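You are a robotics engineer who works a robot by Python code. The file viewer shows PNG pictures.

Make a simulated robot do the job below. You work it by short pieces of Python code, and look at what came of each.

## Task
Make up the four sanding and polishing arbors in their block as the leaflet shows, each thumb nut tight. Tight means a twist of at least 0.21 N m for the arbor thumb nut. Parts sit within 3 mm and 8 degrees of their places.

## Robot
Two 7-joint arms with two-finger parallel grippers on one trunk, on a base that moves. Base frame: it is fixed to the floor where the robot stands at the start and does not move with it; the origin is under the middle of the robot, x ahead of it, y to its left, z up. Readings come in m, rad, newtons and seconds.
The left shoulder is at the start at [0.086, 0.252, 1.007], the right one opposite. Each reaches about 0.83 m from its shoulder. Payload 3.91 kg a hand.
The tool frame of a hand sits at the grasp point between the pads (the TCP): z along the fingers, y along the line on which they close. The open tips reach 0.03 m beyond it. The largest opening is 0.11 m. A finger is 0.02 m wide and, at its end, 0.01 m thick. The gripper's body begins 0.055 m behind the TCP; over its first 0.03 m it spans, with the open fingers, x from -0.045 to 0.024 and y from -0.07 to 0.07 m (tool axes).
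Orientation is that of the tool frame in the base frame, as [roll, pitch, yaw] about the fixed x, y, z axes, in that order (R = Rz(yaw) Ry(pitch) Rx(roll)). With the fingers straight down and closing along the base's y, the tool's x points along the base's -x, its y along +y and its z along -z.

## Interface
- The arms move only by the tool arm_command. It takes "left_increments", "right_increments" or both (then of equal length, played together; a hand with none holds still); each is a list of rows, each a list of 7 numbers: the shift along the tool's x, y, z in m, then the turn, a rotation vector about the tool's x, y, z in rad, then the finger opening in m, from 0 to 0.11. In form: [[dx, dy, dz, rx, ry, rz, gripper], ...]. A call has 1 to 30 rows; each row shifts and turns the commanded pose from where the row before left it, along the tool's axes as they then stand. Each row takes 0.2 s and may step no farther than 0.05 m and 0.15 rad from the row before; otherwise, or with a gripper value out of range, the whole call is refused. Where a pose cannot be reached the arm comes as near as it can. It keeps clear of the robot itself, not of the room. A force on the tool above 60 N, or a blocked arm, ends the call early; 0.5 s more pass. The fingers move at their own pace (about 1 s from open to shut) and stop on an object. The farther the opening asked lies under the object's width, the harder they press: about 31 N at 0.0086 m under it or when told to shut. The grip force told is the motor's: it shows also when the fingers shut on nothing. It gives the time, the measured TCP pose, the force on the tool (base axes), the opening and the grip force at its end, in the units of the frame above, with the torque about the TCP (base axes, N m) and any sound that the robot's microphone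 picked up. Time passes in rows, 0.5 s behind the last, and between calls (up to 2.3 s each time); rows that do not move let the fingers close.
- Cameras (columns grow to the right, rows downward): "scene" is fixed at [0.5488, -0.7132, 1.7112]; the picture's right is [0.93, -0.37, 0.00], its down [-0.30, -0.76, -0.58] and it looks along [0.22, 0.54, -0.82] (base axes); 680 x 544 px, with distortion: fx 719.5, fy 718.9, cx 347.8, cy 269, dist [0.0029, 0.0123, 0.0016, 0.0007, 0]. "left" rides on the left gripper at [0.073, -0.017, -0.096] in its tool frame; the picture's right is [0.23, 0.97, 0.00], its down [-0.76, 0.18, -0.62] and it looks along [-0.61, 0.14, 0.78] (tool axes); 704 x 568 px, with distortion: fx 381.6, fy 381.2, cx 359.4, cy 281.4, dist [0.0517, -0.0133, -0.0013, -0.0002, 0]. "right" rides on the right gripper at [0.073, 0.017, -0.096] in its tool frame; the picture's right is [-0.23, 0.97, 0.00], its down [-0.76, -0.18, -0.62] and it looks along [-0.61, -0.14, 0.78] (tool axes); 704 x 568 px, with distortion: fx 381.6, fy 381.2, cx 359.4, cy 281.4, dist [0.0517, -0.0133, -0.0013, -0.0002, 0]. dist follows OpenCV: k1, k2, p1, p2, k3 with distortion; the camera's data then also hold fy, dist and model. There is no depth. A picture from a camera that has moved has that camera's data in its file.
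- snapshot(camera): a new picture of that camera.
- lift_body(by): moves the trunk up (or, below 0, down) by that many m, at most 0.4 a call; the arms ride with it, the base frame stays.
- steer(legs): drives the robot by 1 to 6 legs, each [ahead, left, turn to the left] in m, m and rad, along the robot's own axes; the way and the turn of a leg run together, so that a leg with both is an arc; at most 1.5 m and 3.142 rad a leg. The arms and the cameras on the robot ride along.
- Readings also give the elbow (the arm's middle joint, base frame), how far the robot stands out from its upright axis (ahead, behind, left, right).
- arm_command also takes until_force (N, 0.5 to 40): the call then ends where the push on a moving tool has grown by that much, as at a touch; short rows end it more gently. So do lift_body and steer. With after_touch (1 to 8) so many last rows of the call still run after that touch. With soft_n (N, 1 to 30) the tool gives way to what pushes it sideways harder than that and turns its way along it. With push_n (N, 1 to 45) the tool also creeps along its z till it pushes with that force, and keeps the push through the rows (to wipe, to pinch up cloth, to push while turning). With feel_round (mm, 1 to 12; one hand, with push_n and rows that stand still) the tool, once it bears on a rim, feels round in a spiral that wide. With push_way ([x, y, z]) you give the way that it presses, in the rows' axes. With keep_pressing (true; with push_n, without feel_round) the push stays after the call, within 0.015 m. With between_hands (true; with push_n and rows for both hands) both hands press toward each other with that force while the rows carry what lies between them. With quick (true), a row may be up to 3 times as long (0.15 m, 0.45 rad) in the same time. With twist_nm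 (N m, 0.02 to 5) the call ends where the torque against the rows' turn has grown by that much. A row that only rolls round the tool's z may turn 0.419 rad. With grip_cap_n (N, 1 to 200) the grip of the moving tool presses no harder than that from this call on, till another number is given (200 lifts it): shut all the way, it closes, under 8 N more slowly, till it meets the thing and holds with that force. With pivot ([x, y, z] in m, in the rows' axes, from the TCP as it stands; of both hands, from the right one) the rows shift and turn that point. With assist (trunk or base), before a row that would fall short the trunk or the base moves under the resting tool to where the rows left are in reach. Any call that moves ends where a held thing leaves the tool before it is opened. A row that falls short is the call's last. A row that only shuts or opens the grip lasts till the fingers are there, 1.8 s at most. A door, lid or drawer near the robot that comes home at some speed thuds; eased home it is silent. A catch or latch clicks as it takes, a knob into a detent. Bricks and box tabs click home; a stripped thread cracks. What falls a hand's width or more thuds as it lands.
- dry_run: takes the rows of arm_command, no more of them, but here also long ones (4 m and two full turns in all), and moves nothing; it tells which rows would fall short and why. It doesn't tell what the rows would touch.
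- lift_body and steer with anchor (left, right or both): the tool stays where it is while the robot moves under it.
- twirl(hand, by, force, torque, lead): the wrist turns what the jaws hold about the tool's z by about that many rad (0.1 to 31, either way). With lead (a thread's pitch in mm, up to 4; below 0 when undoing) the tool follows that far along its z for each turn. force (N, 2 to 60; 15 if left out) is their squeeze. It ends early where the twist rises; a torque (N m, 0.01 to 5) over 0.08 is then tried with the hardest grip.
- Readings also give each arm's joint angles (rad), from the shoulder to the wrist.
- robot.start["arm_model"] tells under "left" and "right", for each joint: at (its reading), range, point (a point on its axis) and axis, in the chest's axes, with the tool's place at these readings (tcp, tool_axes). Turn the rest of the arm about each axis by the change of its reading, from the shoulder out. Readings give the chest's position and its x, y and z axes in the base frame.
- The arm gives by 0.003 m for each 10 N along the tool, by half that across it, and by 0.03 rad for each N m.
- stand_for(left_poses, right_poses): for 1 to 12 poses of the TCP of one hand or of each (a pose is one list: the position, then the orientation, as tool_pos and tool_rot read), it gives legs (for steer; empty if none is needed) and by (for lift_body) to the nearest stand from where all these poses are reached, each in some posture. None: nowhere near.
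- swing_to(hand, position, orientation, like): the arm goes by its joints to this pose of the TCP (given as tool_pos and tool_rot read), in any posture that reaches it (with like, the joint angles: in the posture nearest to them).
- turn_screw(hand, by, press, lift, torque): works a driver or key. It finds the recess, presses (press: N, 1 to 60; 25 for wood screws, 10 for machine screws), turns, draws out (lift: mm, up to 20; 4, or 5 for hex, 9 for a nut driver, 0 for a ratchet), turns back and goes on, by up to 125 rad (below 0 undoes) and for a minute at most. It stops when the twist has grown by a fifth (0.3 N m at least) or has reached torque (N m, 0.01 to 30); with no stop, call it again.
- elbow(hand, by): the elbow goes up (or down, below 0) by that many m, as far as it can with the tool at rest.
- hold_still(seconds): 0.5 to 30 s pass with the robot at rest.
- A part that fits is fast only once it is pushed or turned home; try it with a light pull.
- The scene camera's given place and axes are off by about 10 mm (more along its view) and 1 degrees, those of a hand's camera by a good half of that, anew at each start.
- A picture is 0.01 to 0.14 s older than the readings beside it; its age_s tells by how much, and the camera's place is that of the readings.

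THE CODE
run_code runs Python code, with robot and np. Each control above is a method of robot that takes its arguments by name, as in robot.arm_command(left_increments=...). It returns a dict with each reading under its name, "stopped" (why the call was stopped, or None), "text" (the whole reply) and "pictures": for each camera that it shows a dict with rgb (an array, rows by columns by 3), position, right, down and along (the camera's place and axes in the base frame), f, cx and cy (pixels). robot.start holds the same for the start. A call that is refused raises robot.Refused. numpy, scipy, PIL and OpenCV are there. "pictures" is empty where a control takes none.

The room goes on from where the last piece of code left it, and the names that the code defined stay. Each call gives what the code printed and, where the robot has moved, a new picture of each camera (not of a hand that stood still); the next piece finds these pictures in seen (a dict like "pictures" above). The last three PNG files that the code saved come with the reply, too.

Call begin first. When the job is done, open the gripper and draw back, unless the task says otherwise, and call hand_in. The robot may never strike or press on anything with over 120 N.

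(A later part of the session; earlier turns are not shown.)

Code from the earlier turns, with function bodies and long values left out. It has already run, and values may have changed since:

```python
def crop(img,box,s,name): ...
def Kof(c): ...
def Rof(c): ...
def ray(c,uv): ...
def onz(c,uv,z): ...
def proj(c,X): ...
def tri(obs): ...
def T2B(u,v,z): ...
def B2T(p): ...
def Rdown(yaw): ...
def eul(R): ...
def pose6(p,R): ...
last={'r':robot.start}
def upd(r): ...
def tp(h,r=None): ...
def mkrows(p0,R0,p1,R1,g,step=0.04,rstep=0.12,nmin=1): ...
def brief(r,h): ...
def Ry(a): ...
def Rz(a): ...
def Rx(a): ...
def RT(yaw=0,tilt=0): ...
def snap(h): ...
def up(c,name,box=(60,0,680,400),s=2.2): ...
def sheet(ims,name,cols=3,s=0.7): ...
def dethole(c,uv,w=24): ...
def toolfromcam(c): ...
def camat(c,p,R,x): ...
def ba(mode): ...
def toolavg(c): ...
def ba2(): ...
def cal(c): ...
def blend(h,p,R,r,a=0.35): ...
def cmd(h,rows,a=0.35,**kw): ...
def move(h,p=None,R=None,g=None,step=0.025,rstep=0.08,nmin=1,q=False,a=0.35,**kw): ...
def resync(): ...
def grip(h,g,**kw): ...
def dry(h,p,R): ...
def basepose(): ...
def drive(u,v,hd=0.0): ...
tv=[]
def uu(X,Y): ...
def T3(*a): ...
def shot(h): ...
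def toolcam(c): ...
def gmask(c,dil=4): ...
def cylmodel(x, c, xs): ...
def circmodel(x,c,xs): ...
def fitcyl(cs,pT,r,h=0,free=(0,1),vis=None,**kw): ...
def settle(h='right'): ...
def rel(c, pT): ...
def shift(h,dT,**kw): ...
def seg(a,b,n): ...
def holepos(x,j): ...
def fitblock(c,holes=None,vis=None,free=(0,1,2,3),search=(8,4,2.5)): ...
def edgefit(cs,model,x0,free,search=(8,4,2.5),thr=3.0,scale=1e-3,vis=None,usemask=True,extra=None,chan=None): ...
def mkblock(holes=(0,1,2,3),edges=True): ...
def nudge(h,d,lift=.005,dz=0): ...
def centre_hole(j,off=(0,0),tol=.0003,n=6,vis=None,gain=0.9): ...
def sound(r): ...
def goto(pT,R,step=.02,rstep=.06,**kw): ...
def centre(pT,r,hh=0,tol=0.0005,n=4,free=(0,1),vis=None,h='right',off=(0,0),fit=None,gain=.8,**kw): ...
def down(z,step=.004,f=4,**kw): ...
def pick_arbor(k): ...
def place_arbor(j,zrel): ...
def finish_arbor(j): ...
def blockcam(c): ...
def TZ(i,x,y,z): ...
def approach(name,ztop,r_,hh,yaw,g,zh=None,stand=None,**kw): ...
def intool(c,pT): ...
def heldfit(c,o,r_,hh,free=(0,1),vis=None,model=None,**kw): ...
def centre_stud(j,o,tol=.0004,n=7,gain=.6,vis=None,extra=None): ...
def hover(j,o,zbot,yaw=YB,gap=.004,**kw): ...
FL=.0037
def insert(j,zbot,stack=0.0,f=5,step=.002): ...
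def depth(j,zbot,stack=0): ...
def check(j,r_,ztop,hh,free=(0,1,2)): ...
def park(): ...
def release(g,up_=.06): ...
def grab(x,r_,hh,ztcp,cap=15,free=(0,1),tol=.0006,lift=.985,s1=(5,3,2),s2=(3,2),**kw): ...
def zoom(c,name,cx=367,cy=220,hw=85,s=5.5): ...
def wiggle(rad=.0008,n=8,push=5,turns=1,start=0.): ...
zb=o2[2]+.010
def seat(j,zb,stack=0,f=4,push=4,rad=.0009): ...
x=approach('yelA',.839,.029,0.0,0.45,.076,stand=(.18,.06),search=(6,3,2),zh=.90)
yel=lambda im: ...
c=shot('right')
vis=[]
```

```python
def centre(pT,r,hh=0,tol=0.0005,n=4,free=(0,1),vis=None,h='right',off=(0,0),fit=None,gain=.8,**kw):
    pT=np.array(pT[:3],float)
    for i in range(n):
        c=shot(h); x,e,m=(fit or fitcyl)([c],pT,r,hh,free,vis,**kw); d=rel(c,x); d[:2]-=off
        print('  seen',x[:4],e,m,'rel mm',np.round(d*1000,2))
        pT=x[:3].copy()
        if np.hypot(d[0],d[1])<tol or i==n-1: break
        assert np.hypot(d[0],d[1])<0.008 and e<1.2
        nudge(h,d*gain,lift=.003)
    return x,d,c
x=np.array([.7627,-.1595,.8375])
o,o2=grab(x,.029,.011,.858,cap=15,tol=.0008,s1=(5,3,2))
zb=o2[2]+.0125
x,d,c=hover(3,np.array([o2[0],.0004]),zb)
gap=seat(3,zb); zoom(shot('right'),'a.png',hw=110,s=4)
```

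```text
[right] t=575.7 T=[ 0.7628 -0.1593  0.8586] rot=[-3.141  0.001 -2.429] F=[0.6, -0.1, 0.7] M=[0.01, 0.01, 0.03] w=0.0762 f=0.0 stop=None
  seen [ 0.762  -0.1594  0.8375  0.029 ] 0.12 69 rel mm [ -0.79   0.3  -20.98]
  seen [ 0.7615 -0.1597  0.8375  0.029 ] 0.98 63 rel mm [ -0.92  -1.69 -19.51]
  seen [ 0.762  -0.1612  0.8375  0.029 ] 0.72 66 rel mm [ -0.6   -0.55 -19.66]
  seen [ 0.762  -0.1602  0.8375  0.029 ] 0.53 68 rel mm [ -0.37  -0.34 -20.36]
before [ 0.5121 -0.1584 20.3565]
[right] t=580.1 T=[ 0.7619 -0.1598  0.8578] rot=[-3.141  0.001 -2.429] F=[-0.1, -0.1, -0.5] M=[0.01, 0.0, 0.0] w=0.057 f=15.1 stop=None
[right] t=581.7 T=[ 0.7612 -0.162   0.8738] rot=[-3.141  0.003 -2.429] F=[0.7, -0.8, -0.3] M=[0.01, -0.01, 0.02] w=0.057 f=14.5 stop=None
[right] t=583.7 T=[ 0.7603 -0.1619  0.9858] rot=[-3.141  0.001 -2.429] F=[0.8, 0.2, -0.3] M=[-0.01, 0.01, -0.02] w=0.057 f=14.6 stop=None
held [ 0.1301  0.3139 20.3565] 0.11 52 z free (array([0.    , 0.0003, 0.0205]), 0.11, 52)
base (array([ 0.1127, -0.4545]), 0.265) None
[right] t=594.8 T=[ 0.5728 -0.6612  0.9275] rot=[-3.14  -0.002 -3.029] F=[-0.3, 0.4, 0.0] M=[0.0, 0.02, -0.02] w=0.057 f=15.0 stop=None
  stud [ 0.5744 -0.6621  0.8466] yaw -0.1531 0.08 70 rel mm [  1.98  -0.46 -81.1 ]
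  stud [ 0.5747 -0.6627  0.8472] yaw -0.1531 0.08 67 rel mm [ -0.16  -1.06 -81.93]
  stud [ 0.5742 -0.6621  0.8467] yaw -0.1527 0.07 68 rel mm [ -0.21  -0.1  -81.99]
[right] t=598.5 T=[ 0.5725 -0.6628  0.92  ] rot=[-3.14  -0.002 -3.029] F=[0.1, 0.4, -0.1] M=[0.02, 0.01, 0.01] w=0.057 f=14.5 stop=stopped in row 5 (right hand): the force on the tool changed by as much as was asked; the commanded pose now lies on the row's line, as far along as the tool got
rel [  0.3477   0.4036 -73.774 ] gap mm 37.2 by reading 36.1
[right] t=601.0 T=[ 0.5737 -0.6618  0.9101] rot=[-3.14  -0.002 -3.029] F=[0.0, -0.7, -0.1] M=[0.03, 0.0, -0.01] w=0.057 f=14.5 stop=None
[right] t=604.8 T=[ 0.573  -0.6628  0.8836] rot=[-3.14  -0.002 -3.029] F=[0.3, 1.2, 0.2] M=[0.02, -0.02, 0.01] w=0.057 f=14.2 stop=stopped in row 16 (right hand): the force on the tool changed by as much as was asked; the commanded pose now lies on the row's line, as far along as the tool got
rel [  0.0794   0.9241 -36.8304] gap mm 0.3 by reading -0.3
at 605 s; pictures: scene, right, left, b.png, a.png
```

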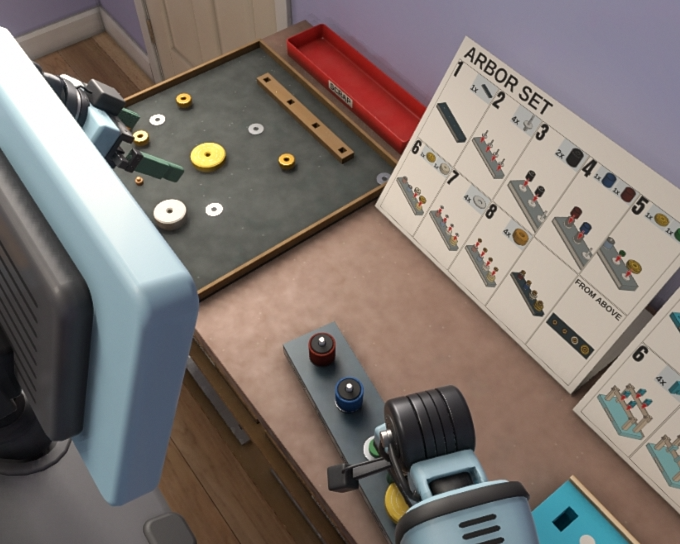

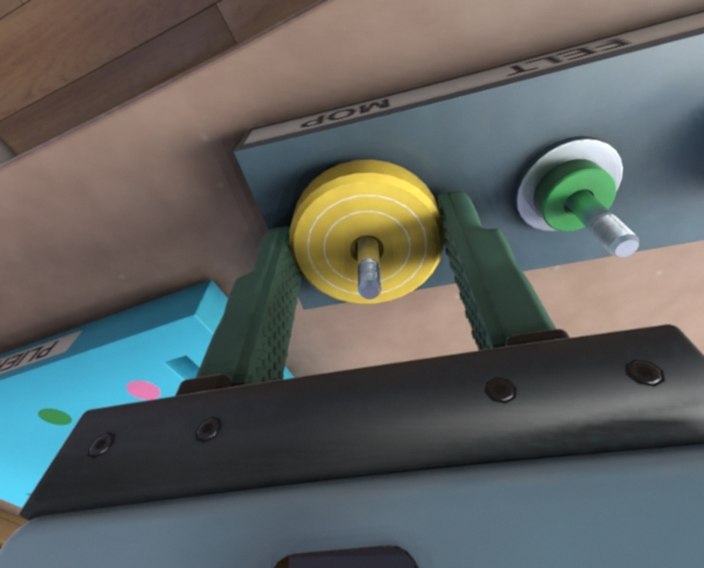

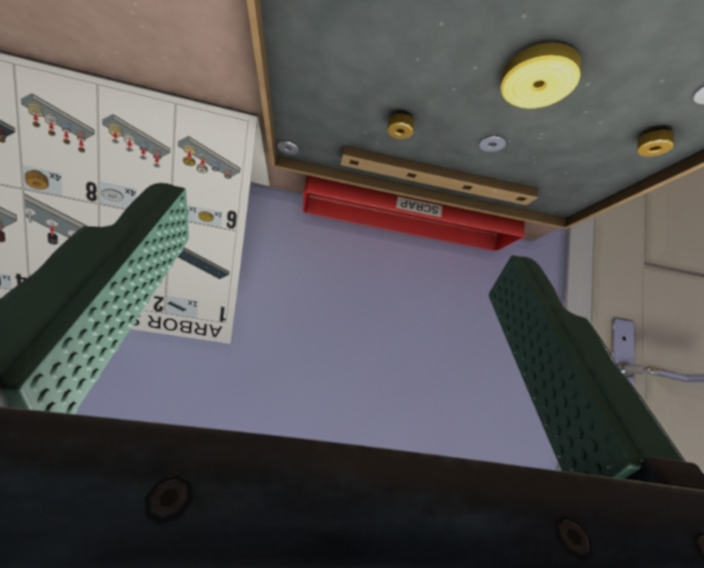

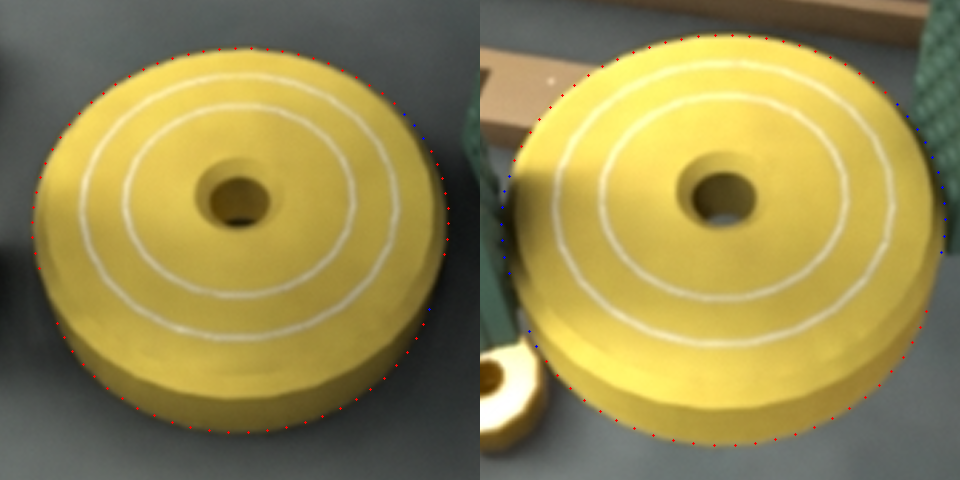

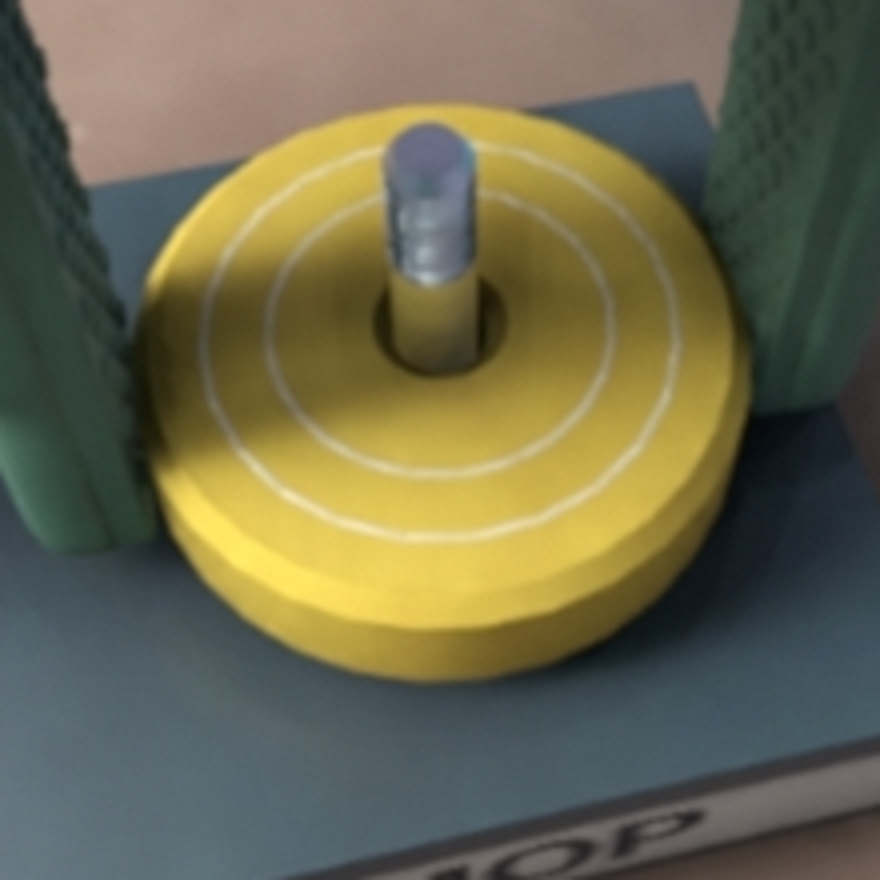

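```python
release(.07); check(3,.029,.0125,.011)
park()
x=approach('yelB',.8375,.029,.011,0.0,.076,stand=(.14,.20),search=(6,3,2),zh=.90,chan=yel)
o,o2=grab(x,.029,.011,.858,cap=15,tol=.0008,s1=(5,3,2))
zb=o2[2]+.0125
x,d,c=hover(3,np.array([o2[0],.0005]),zb)
gap=seat(3,zb,.014); zoom(shot('right'),'a.png',hw=110,s=4)
```

```text
[right] t=605.3 T=[ 0.5731 -0.6629  0.8846] rot=[-3.14  -0.002 -3.029] F=[0.4, 0.7, 0.1] M=[-0.04, -0.02, 0.01] w=0.0699 f=0.0 stop=None
[right] t=608.1 T=[ 0.5748 -0.6641  0.9465] rot=[-3.14   0.    -3.029] F=[-0.3, -0.1, 0.5] M=[-0.01, -0.02, 0.01] w=0.0699 f=0.0 stop=None
block [ 1.  -1.3  0.9] -0.153 part rel. hole [-0.1 -0.3 12. ] want z 12.5 0.16 72
base (array([0.14 , 0.202]), 0.265) None
  seen [ 0.6791 -0.0069  0.8375  0.029 ] 0.4 72 rel mm [  0.93  -0.82 -62.04]
  seen [ 0.6791 -0.0058  0.8375  0.029 ] 0.32 72 rel mm [ -0.43   0.63 -62.92]
[right] t=622.3 T=[ 0.6805 -0.0086  0.8603] rot=[-3.14   0.003 -2.88 ] F=[-0.2, 0.0, -0.4] M=[0.04, 0.0, 0.01] w=0.0762 f=0.0 stop=None
  seen [ 0.6789 -0.0065  0.8375  0.029 ] 0.34 71 rel mm [ -1.82   1.59 -21.49]
  seen [ 0.6787 -0.0058  0.8375  0.029 ] 1.01 70 rel mm [ -1.99   0.19 -20.82]
  seen [ 0.6784 -0.0069  0.8375  0.029 ] 1.29 70 rel mm [ -0.81   0.09 -20.2 ]
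Traceback (most recent call last):
  File "code65", line 5, in <module>
    o,o2=grab(x,.029,.011,.858,cap=15,tol=.0008,s1=(5,3,2))
         ~~~~^^^^^^^^^^^^^^^^^^^^^^^^^^^^^^^^^^^^^^^^^^^^^^
  File "code51", line 6, in grab
    vis=[]; x,d,c=centre(x,r_,hh,vis=vis,n=4,tol=tol,free=free,search=s1,gain=.6,**kw); o=intool(c,x); print('before',o*1000)
                  ~~~~~~^^^^^^^^^^^^^^^^^^^^^^^^^^^^^^^^^^^^^^^^^^^^^^^^^^^^^^^^^^^^^^
  File "code64", line 9, in centre
    assert np.hypot(d[0],d[1])<0.008 and e<1.2
           ^^^^^^^^^^^^^^^^^^^^^^^^^^^^^^^^^^^
AssertionError
at 624 s; pictures: scene, right, left, b.png, a.png
```

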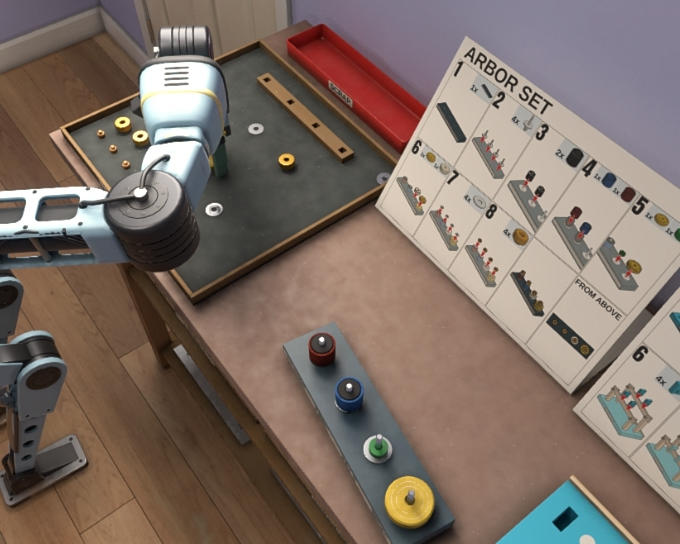

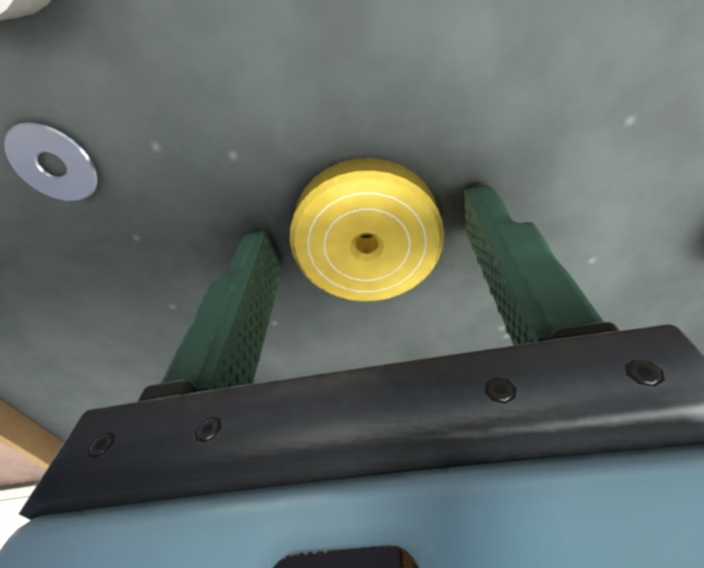

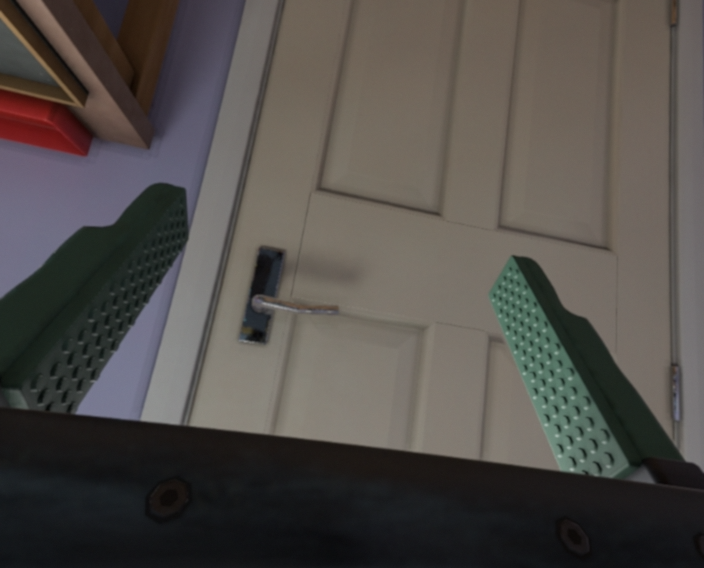

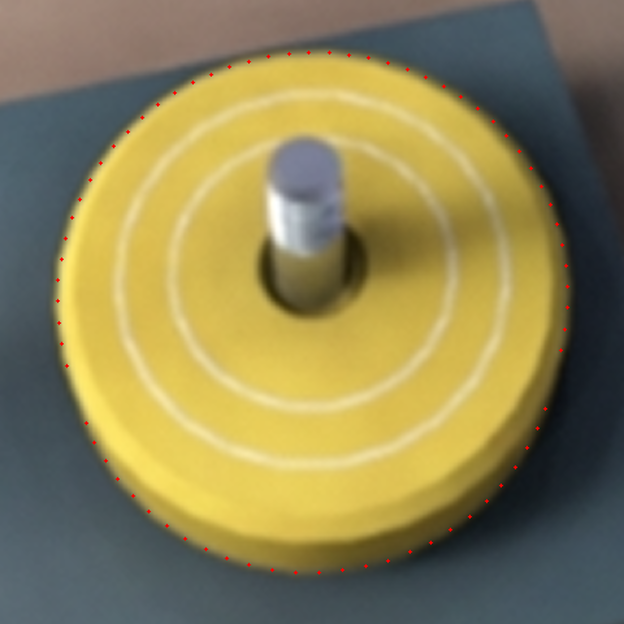

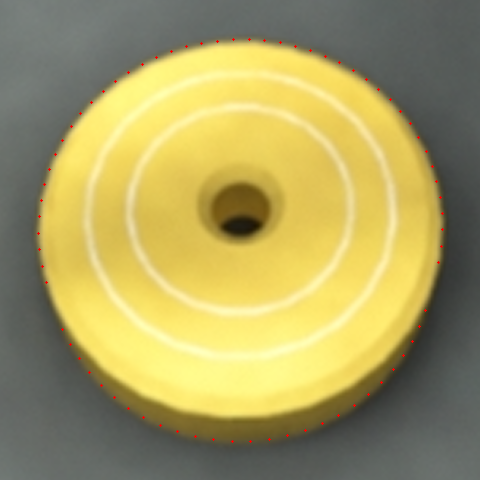

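```python
x=np.array([.6786,-.0066,.8370])
o,o2=grab(x,.029,.011,.858,cap=15,tol=.0009,s1=(5,3,2),free=(0,1,2))
zb=o2[2]+.0125
x,d,c=hover(3,np.array([o2[0],.0005]),zb)
gap=seat(3,zb,.014); zoom(shot('right'),'a.png',hw=110,s=4)
```

```text
[right] t=625.1 T=[ 0.6793 -0.0062  0.8584] rot=[-3.14   0.003 -2.88 ] F=[-0.3, -0.8, 0.2] M=[-0.03, 0.01, -0.01] w=0.0762 f=0.0 stop=None
  seen [ 0.6791 -0.0066  0.8366  0.029 ] 0.1 70 rel mm [  0.11   0.18 -21.09]
before [-0.0655  0.2052 21.0869]
[right] t=626.5 T=[ 0.6786 -0.0062  0.8574] rot=[-3.14   0.003 -2.874] F=[0.2, 0.2, -0.2] M=[-0.01, -0.02, -0.01] w=0.0561 f=14.1 stop=None
[right] t=628.1 T=[ 0.6781 -0.0067  0.8744] rot=[-3.14   0.003 -2.874] F=[0.3, -0.1, -0.2] M=[-0.02, -0.02, 0.02] w=0.0561 f=13.9 stop=None
[right] t=630.2 T=[ 0.6775 -0.0076  0.985 ] rot=[-3.14   0.001 -2.874] F=[-0.2, -0.5, -0.6] M=[0.01, 0.0, 0.01] w=0.0561 f=13.7 stop=None
held [-1.187   0.2598 21.0869] 0.43 50 z free (array([-0.0008,  0.0003,  0.0203]), 0.11, 50)
base (array([ 0.1073, -0.4694]), 0.254) None
[right] t=640.9 T=[ 0.5744 -0.6595  0.9272] rot=[-3.14   0.003 -3.032] F=[0.0, 0.4, -0.6] M=[0.02, 0.03, -0.02] w=0.0561 f=14.3 stop=None
  stud [ 0.5745 -0.6617  0.8458] yaw -0.1519 0.11 70 rel mm [ -1.88  -2.53 -81.78]
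  stud [ 0.5748 -0.6614  0.8465] yaw -0.1523 0.07 69 rel mm [  0.5    0.25 -81.39]
  stud [ 0.5739 -0.6615  0.8466] yaw -0.152 0.08 71 rel mm [ -0.24   0.22 -81.32]
[right] t=647.0 T=[ 0.573  -0.6617  0.8987] rot=[-3.14   0.003 -3.032] F=[0.4, -0.4, 0.8] M=[-0.02, 0.02, 0.0] w=0.0561 f=14.7 stop=stopped in row 16 (right hand): the force on the tool changed by as much as was asked; the commanded pose now lies on the row's line, as far along as the tool got
rel [  0.9836   0.6641 -51.5085] gap mm 0.2 by reading 0.1
at 647 s; pictures: scene, right, left, b.png, a.png
```

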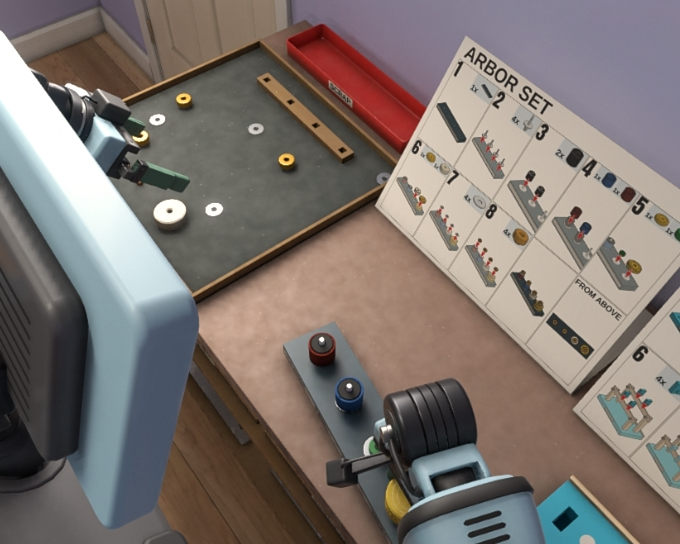

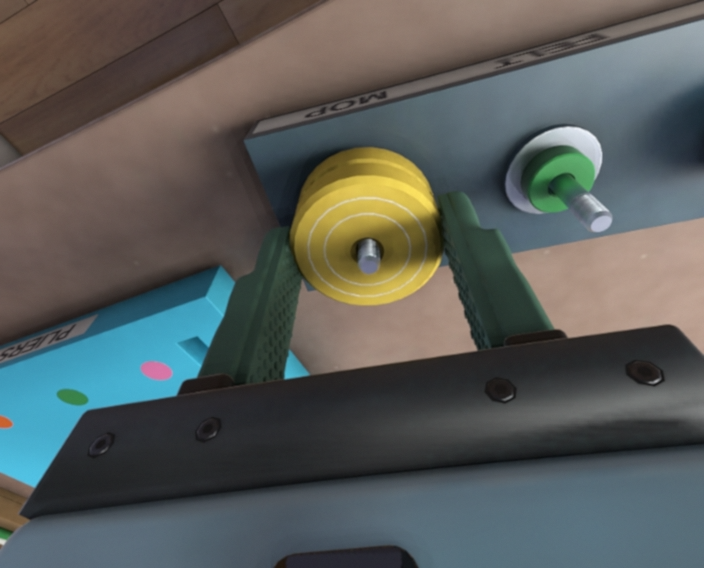

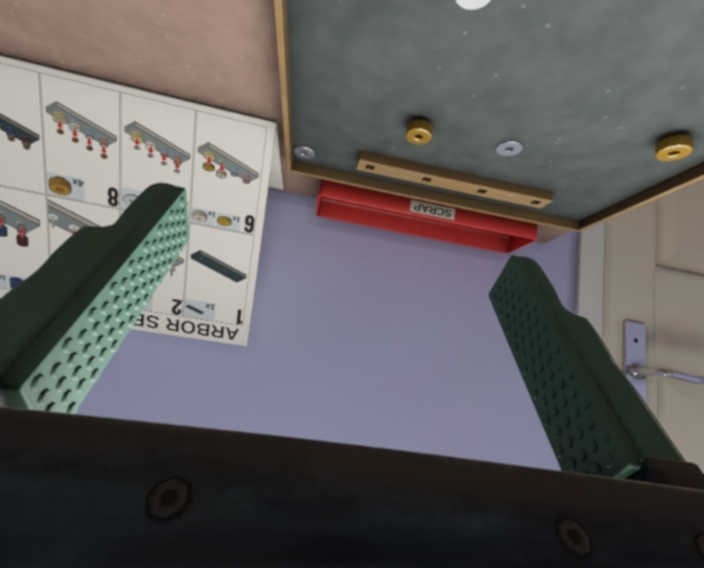

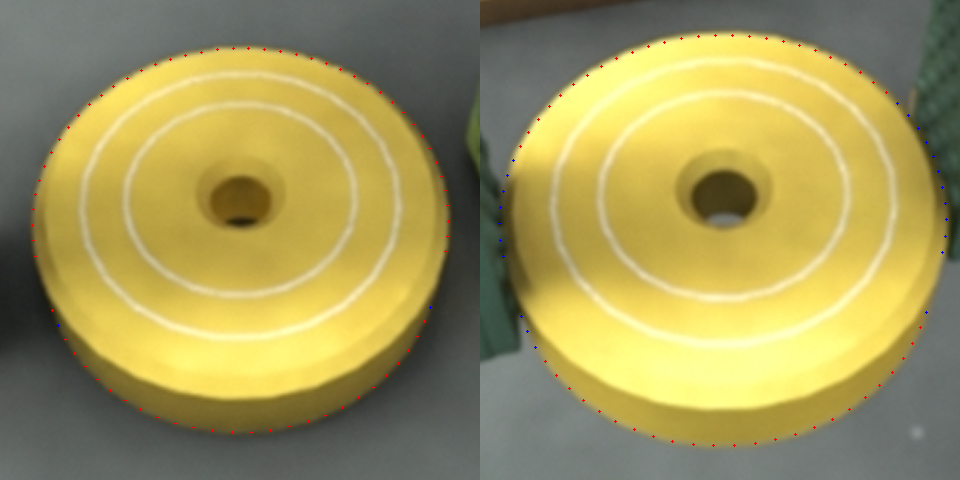

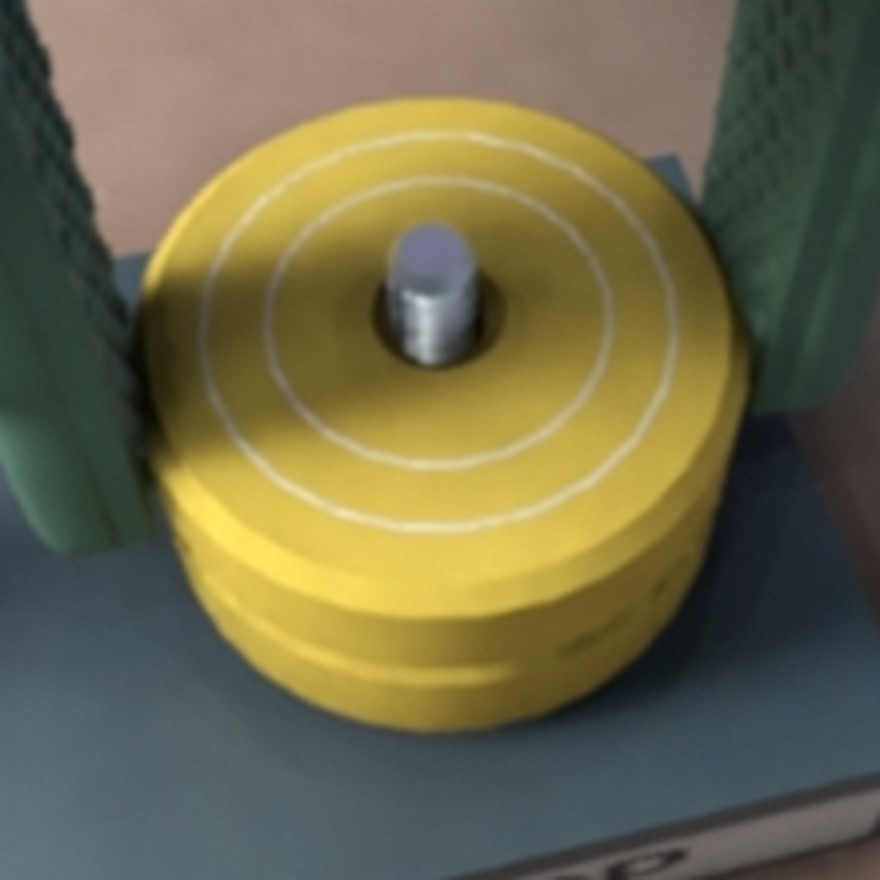

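```python
release(.07); check(3,.029,.0265,.025)
park()
x=approach('white',.8415,.025,.015,0.0,.068,stand=(.09,.12),search=(6,3,2),zh=.90)
c=shot('right'); vis=[]; print(fitcyl([c],x[:3],.025,.015,(0,1,3,4),vis,search=(3,2))); sheet(vis,'a.png',cols=1,s=1.2)
```

```text
[right] t=647.6 T=[ 0.5747 -0.6634  0.8991] rot=[-3.14   0.003 -3.032] F=[0.2, -0.4, 0.2] M=[-0.01, 0.04, -0.04] w=0.0703 f=0.1 stop=None
[right] t=650.5 T=[ 0.5752 -0.6617  0.9599] rot=[ 3.141  0.003 -3.032] F=[0.3, 0.1, -0.9] M=[0.02, 0.01, 0.03] w=0.0703 f=0.0 stop=None
block [-0.  -0.6  0.5] -0.1519 part rel. hole [-0.1 -0.5 26.7] want z 26.5 0.19 72
base (array([0.0897, 0.1265]), 0.257) None
  seen [ 0.5661 -0.0841  0.8415  0.025 ] 0.17 70 rel mm [  0.26   1.62 -58.76]
  seen [ 0.5665 -0.084   0.8415  0.025 ] 0.34 70 rel mm [ -0.56  -0.05 -58.87]
(array([ 0.5667, -0.0841,  0.8415,  0.0251,  0.016 ]), 0.1, 71)
at 662 s; pictures: scene, right, left, b.png, a.png
```

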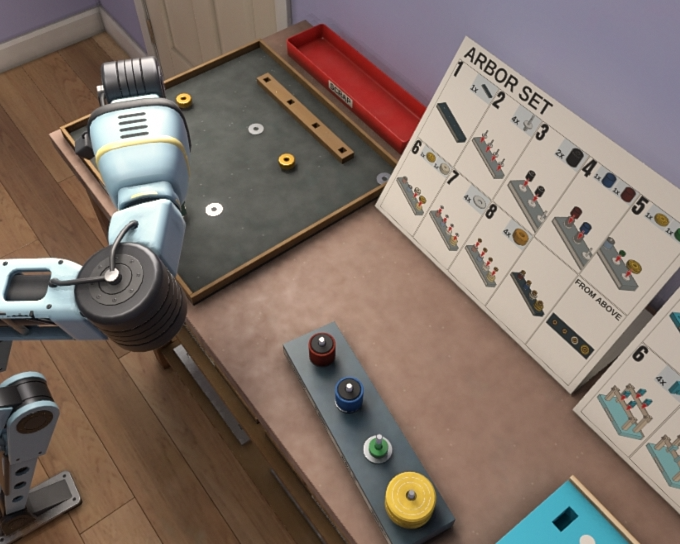

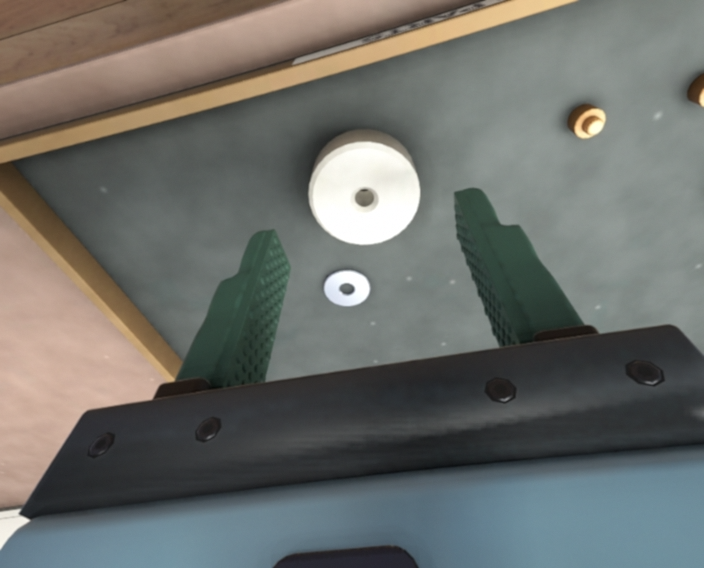

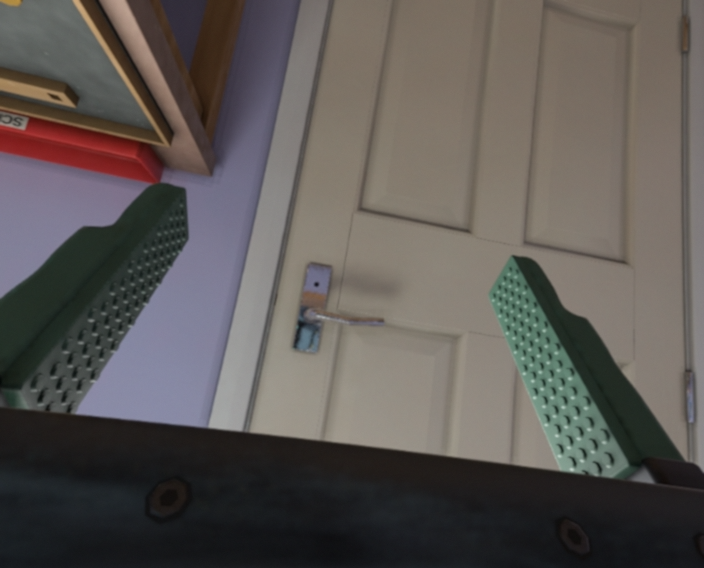

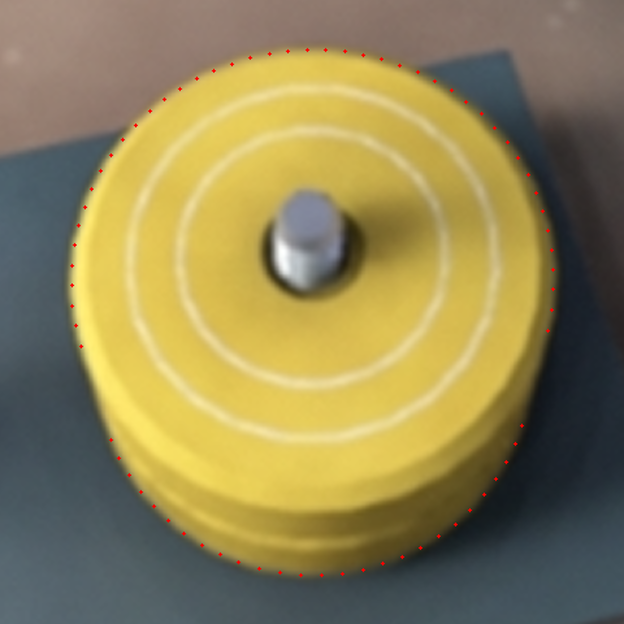

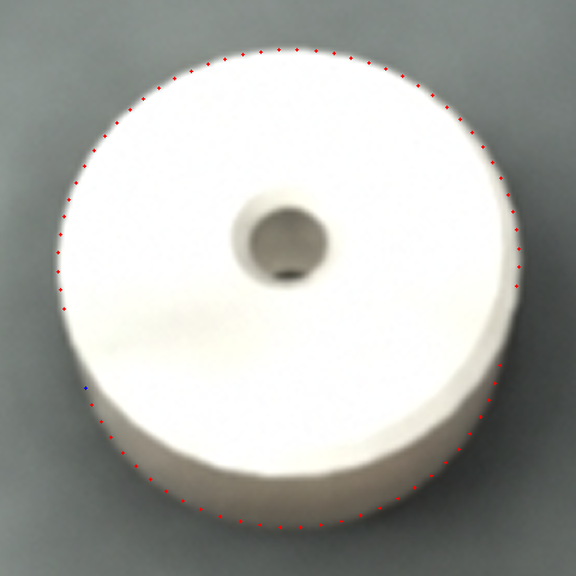

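```python
o,o2=grab(x,.025,.0155,.860,cap=15,tol=.0009,s1=(5,3,2),free=(0,1,2))
zb=o2[2]+.0165
x,d,c=hover(2,np.array([o2[0],.0005]),zb)
hp=holepos(x,2); f=fitcyl([c],hp+[0,0,FL],.018,.0005,(0,1),search=(3,2)); print(f[0][:3]-hp,f[1:],intool(c,f[0])*1000)
```

```text
[right] t=664.1 T=[ 0.5666 -0.0837  0.8593] rot=[ 3.141  0.001 -2.88 ] F=[0.9, 0.4, 0.1] M=[-0.01, 0.0, -0.02] w=0.0684 f=0.0 stop=None
  seen [ 0.5653 -0.0843  0.8421  0.025 ] 0.16 71 rel mm [ -0.86  -0.48 -16.99]
  seen [ 0.5657 -0.084   0.8419  0.025 ] 0.22 71 rel mm [ -0.61  -0.01 -17.6 ]
before [ 0.6205 -0.0244 17.602 ]
[right] t=666.6 T=[ 0.5659 -0.0828  0.8598] rot=[ 3.141  0.001 -2.872] F=[0.6, -0.5, -1.3] M=[0.01, 0.01, 0.0] w=0.0482 f=13.9 stop=None
[right] t=668.1 T=[ 0.5665 -0.083   0.8731] rot=[ 3.141  0.001 -2.872] F=[0.8, -0.7, -1.3] M=[-0.01, -0.01, -0.01] w=0.0482 f=14.2 stop=None
[right] t=670.1 T=[ 0.5673 -0.0832  0.985 ] rot=[ 3.141  0.001 -2.872] F=[-0.5, 0.4, -0.3] M=[0.0, -0.02, 0.02] w=0.0482 f=13.8 stop=None
held [-0.0236  0.3425 17.602 ] 0.42 50 z free (array([0.0004, 0.0004, 0.0168]), 0.15, 50)
base (array([ 0.1076, -0.3893]), 0.246) None
[right] t=679.5 T=[ 0.5856 -0.5862  0.9293] rot=[-3.141  0.001 -3.026] F=[-0.1, -1.1, -0.1] M=[-0.01, -0.01, 0.0] w=0.0482 f=14.1 stop=None
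  stud [ 0.5859 -0.5875  0.8473] yaw -0.1517 0.09 89 rel mm [  0.5   -1.92 -81.27]
  stud [ 0.5857 -0.5879  0.8464] yaw -0.1522 0.1 88 rel mm [ -0.15  -0.7  -81.5 ]
  stud [ 0.5861 -0.587   0.8463] yaw -0.1527 0.11 85 rel mm [ -0.22  -0.04 -81.96]
[ 0.0004 -0.0002  0.0037] (0.13, 51) [-0.2438  0.303  78.2519]
at 682 s; pictures: scene, right, left, b.png, a.png
```

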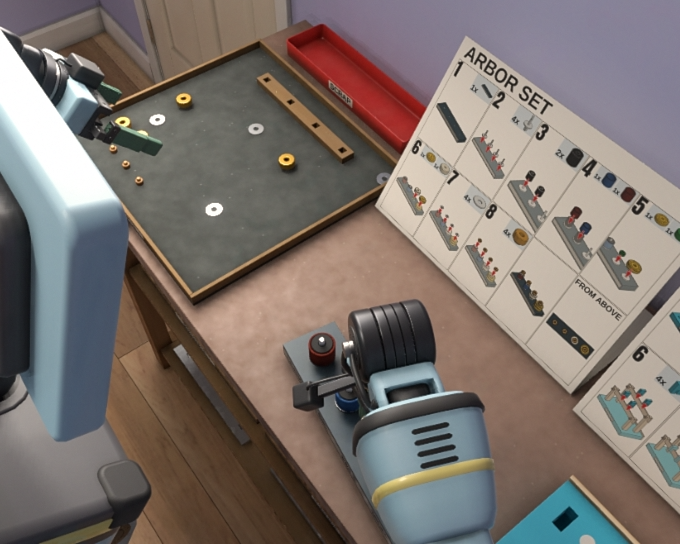

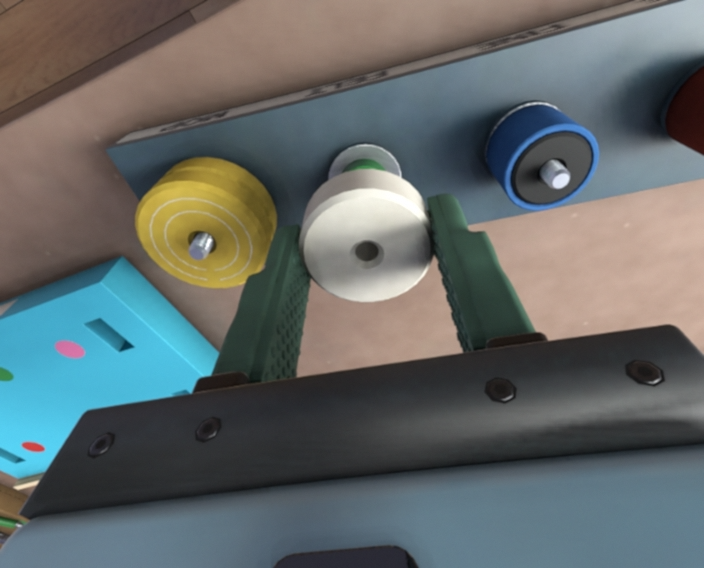

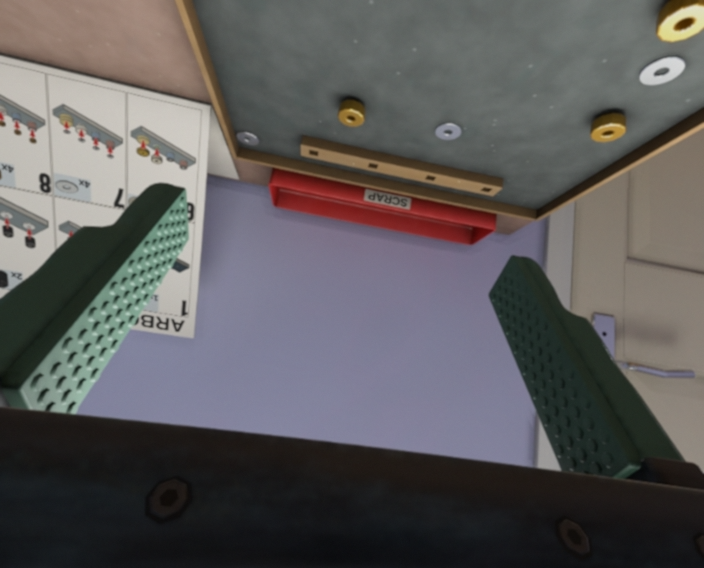

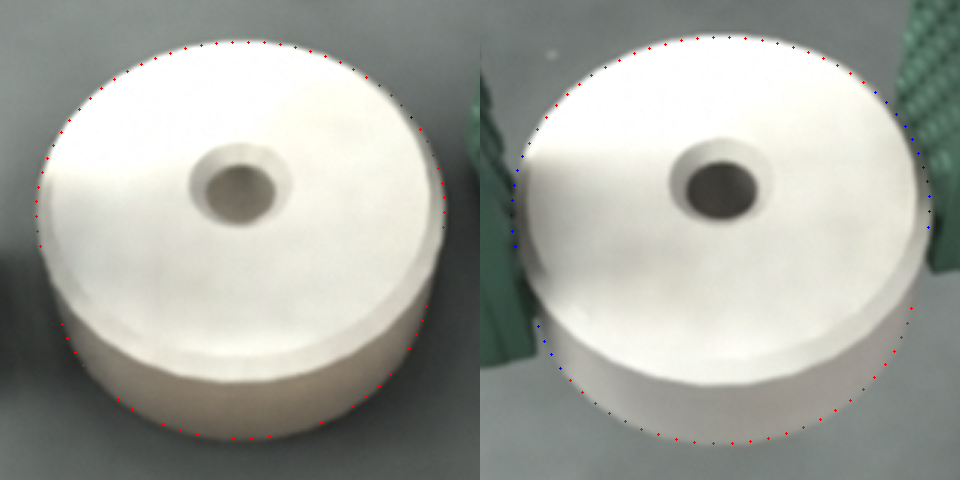

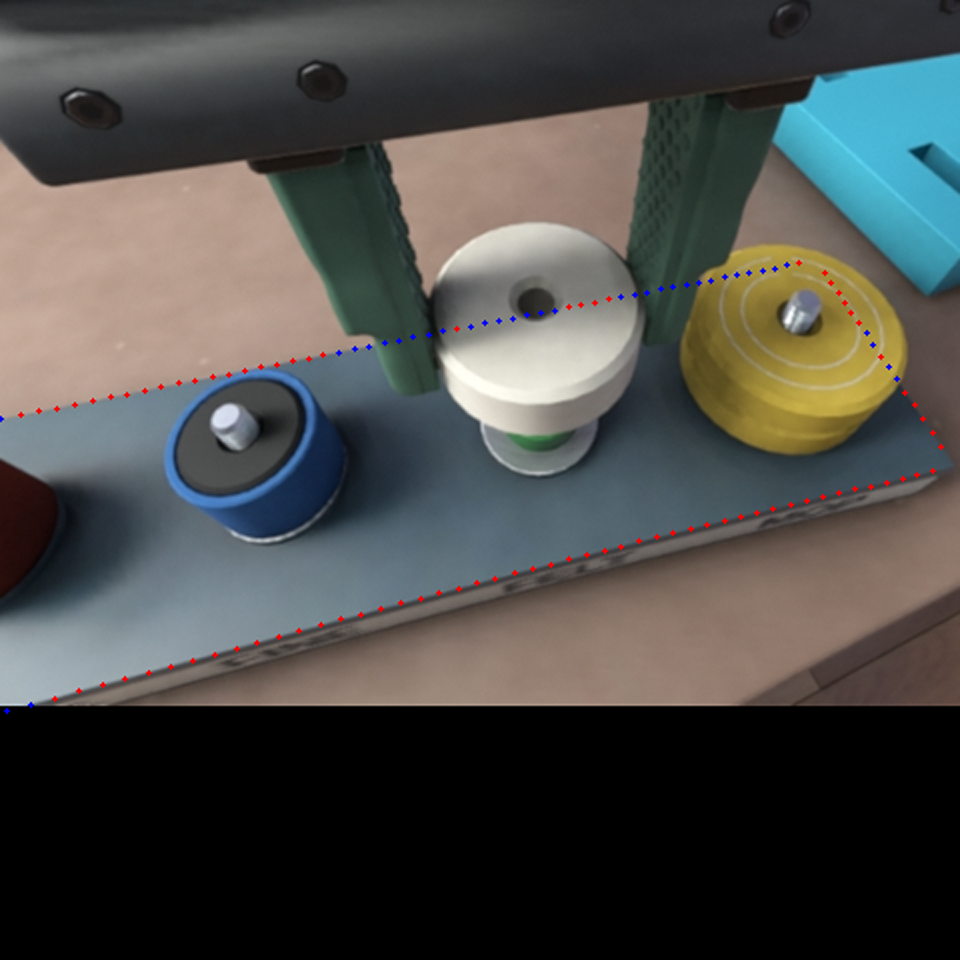

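```python
gap=seat(2,zb,.010); zoom(shot('right'),'a.png',hw=110,s=4)
if gap<.003:
    release(.058); check(2,.025,.0265,.0155)
```

```text
[right] t=684.7 T=[ 0.585  -0.587   0.9082] rot=[-3.141  0.001 -3.027] F=[0.0, 0.3, -1.0] M=[0.0, 0.01, -0.01] w=0.0482 f=14.0 stop=stopped in row 12 (right hand): the force on the tool changed by as much as was asked; the commanded pose now lies on the row's line, as far along as the tool got
rel [ -0.2258   1.1402 -61.8582] gap mm 14.1 by reading 13.1
[right] t=687.0 T=[ 0.5857 -0.5876  0.8967] rot=[-3.141 -0.001 -3.027] F=[-1.2, 0.9, 0.0] M=[0.03, -0.02, 0.0] w=0.0482 f=14.4 stop=None
[right] t=688.0 T=[ 0.5858 -0.5875  0.8967] rot=[-3.141  0.001 -3.027] F=[0.0, -0.1, 0.1] M=[0.02, 0.0, -0.01] w=0.0482 f=14.5 stop=stopped in row 3 (right hand): the force on the tool changed by as much as was asked; the commanded pose now lies on the row's line, as far along as the tool got
rel [ -0.4647   1.2028 -48.1854] gap mm 0.4 by reading 1.6
[right] t=688.6 T=[ 0.5857 -0.5875  0.8966] rot=[-3.141  0.001 -3.027] F=[0.2, 0.0, 0.4] M=[-0.03, 0.02, 0.03] w=0.0576 f=0.1 stop=None
[right] t=691.5 T=[ 0.5862 -0.5879  0.9543] rot=[-3.141  0.001 -3.026] F=[-0.3, -0.1, -0.4] M=[-0.01, -0.02, -0.02] w=0.0576 f=0.1 stop=None
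block [ 0.3 -0.4 -0.4] -0.1519 part rel. hole [-0.  -0.9 27. ] want z 26.5 0.15 72
at 692 s; pictures: scene, right, a.png, b.png
```

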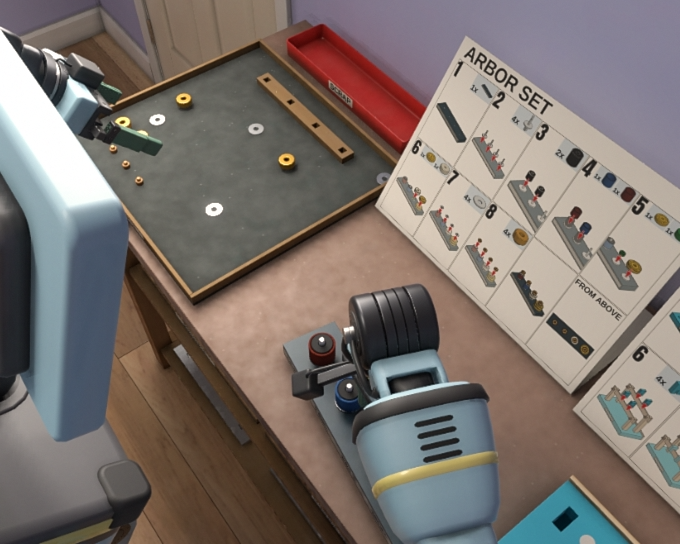

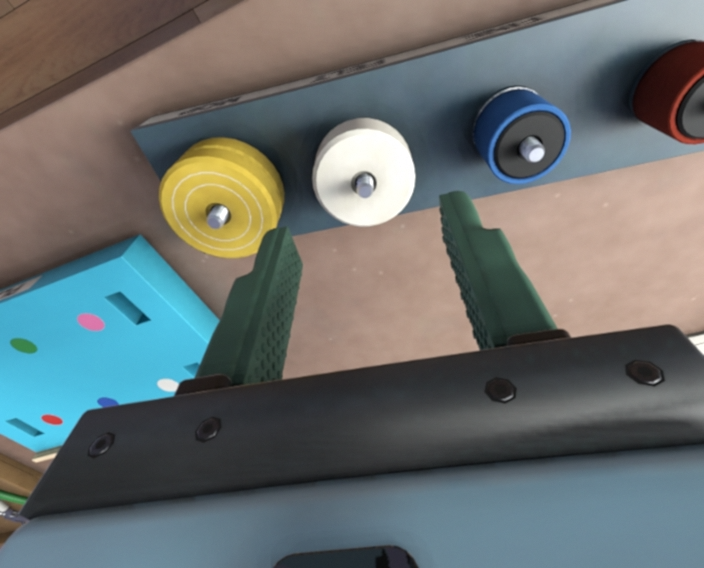

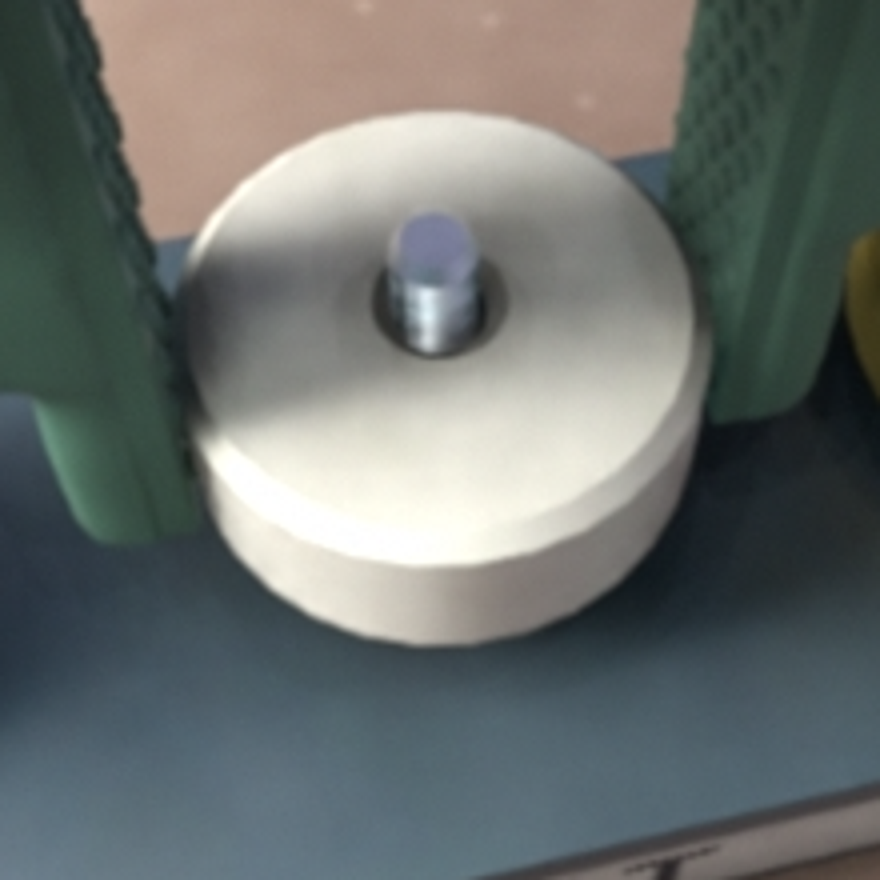

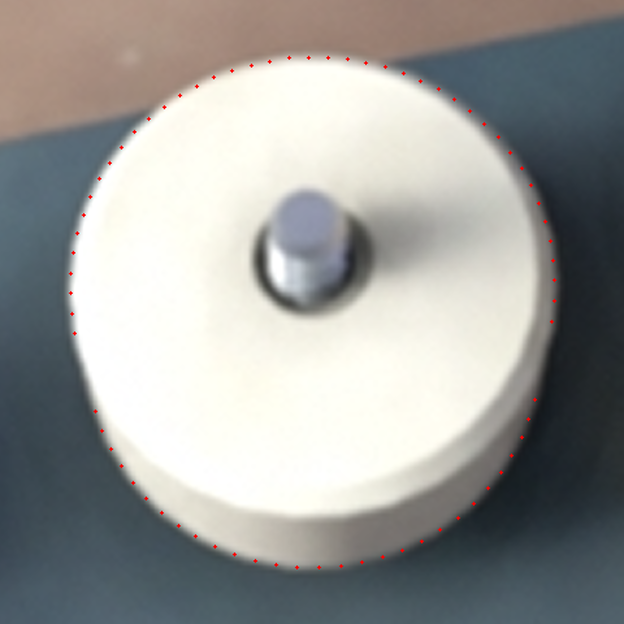

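```python
park()
x=approach('wA',.827,.0133,.0005,0.0,.040,stand=(.12,.10),search=(6,3,2),zh=.89)
r=down(.861); assert not r['stopped']
vis=[]; x,d,c=centre(x,.0133,.0005,vis=vis,search=(4,3,2),tol=.0007,n=4,gain=.6)
r=down(.850,step=.001,f=2.5); c=shot('right'); print('touch',toolavg(c)[0][2])
f=fitcyl([c],x[:3],.0133,.0005,(0,1,3),vis,search=(4,3,2)); print(f,intool(c,f[0])*1000)
zoom(c,'a.png')
```

```text
base (array([0.119 , 0.1037]), 0.28) None
  seen [ 0.6289 -0.1076  0.827   0.0133] 0.54 72 rel mm [  0.42   0.48 -62.01]
[right] t=702.4 T=[ 0.6296 -0.1113  0.8604] rot=[-3.139 -0.001 -2.876] F=[-0.3, 0.5, 0.3] M=[0.0, 0.0, 0.0] w=0.0405 f=0.1 stop=None
  seen [ 0.6283 -0.109   0.827   0.0133] 0.33 72 rel mm [ -1.14   2.55 -32.53]
  seen [ 0.6286 -0.1079  0.827   0.0133] 0.32 72 rel mm [  0.7   -0.16 -33.3 ]
  seen [ 0.6296 -0.1087  0.827   0.0133] 0.35 72 rel mm [ -0.73  -0.26 -33.64]
  seen [ 0.6274 -0.1078  0.827   0.0133] 0.49 72 rel mm [  0.74   0.34 -33.75]
[right] t=707.6 T=[ 0.6286 -0.1084  0.8566] rot=[-3.139 -0.001 -2.876] F=[0.2, 0.0, -0.2] M=[0.02, 0.03, 0.0] w=0.0405 f=0.0 stop=stopped in row 7 (right hand): the force on the tool changed by as much as was asked; the commanded pose now lies on the row's line, as far along as the tool got
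touch 0.8558152608494551
(array([ 0.6292, -0.1083,  0.827 ,  0.0135,  0.0005]), 0.06, 72) [-0.9303  0.536  28.8139]
at 708 s; pictures: scene, right, left, a.png
```

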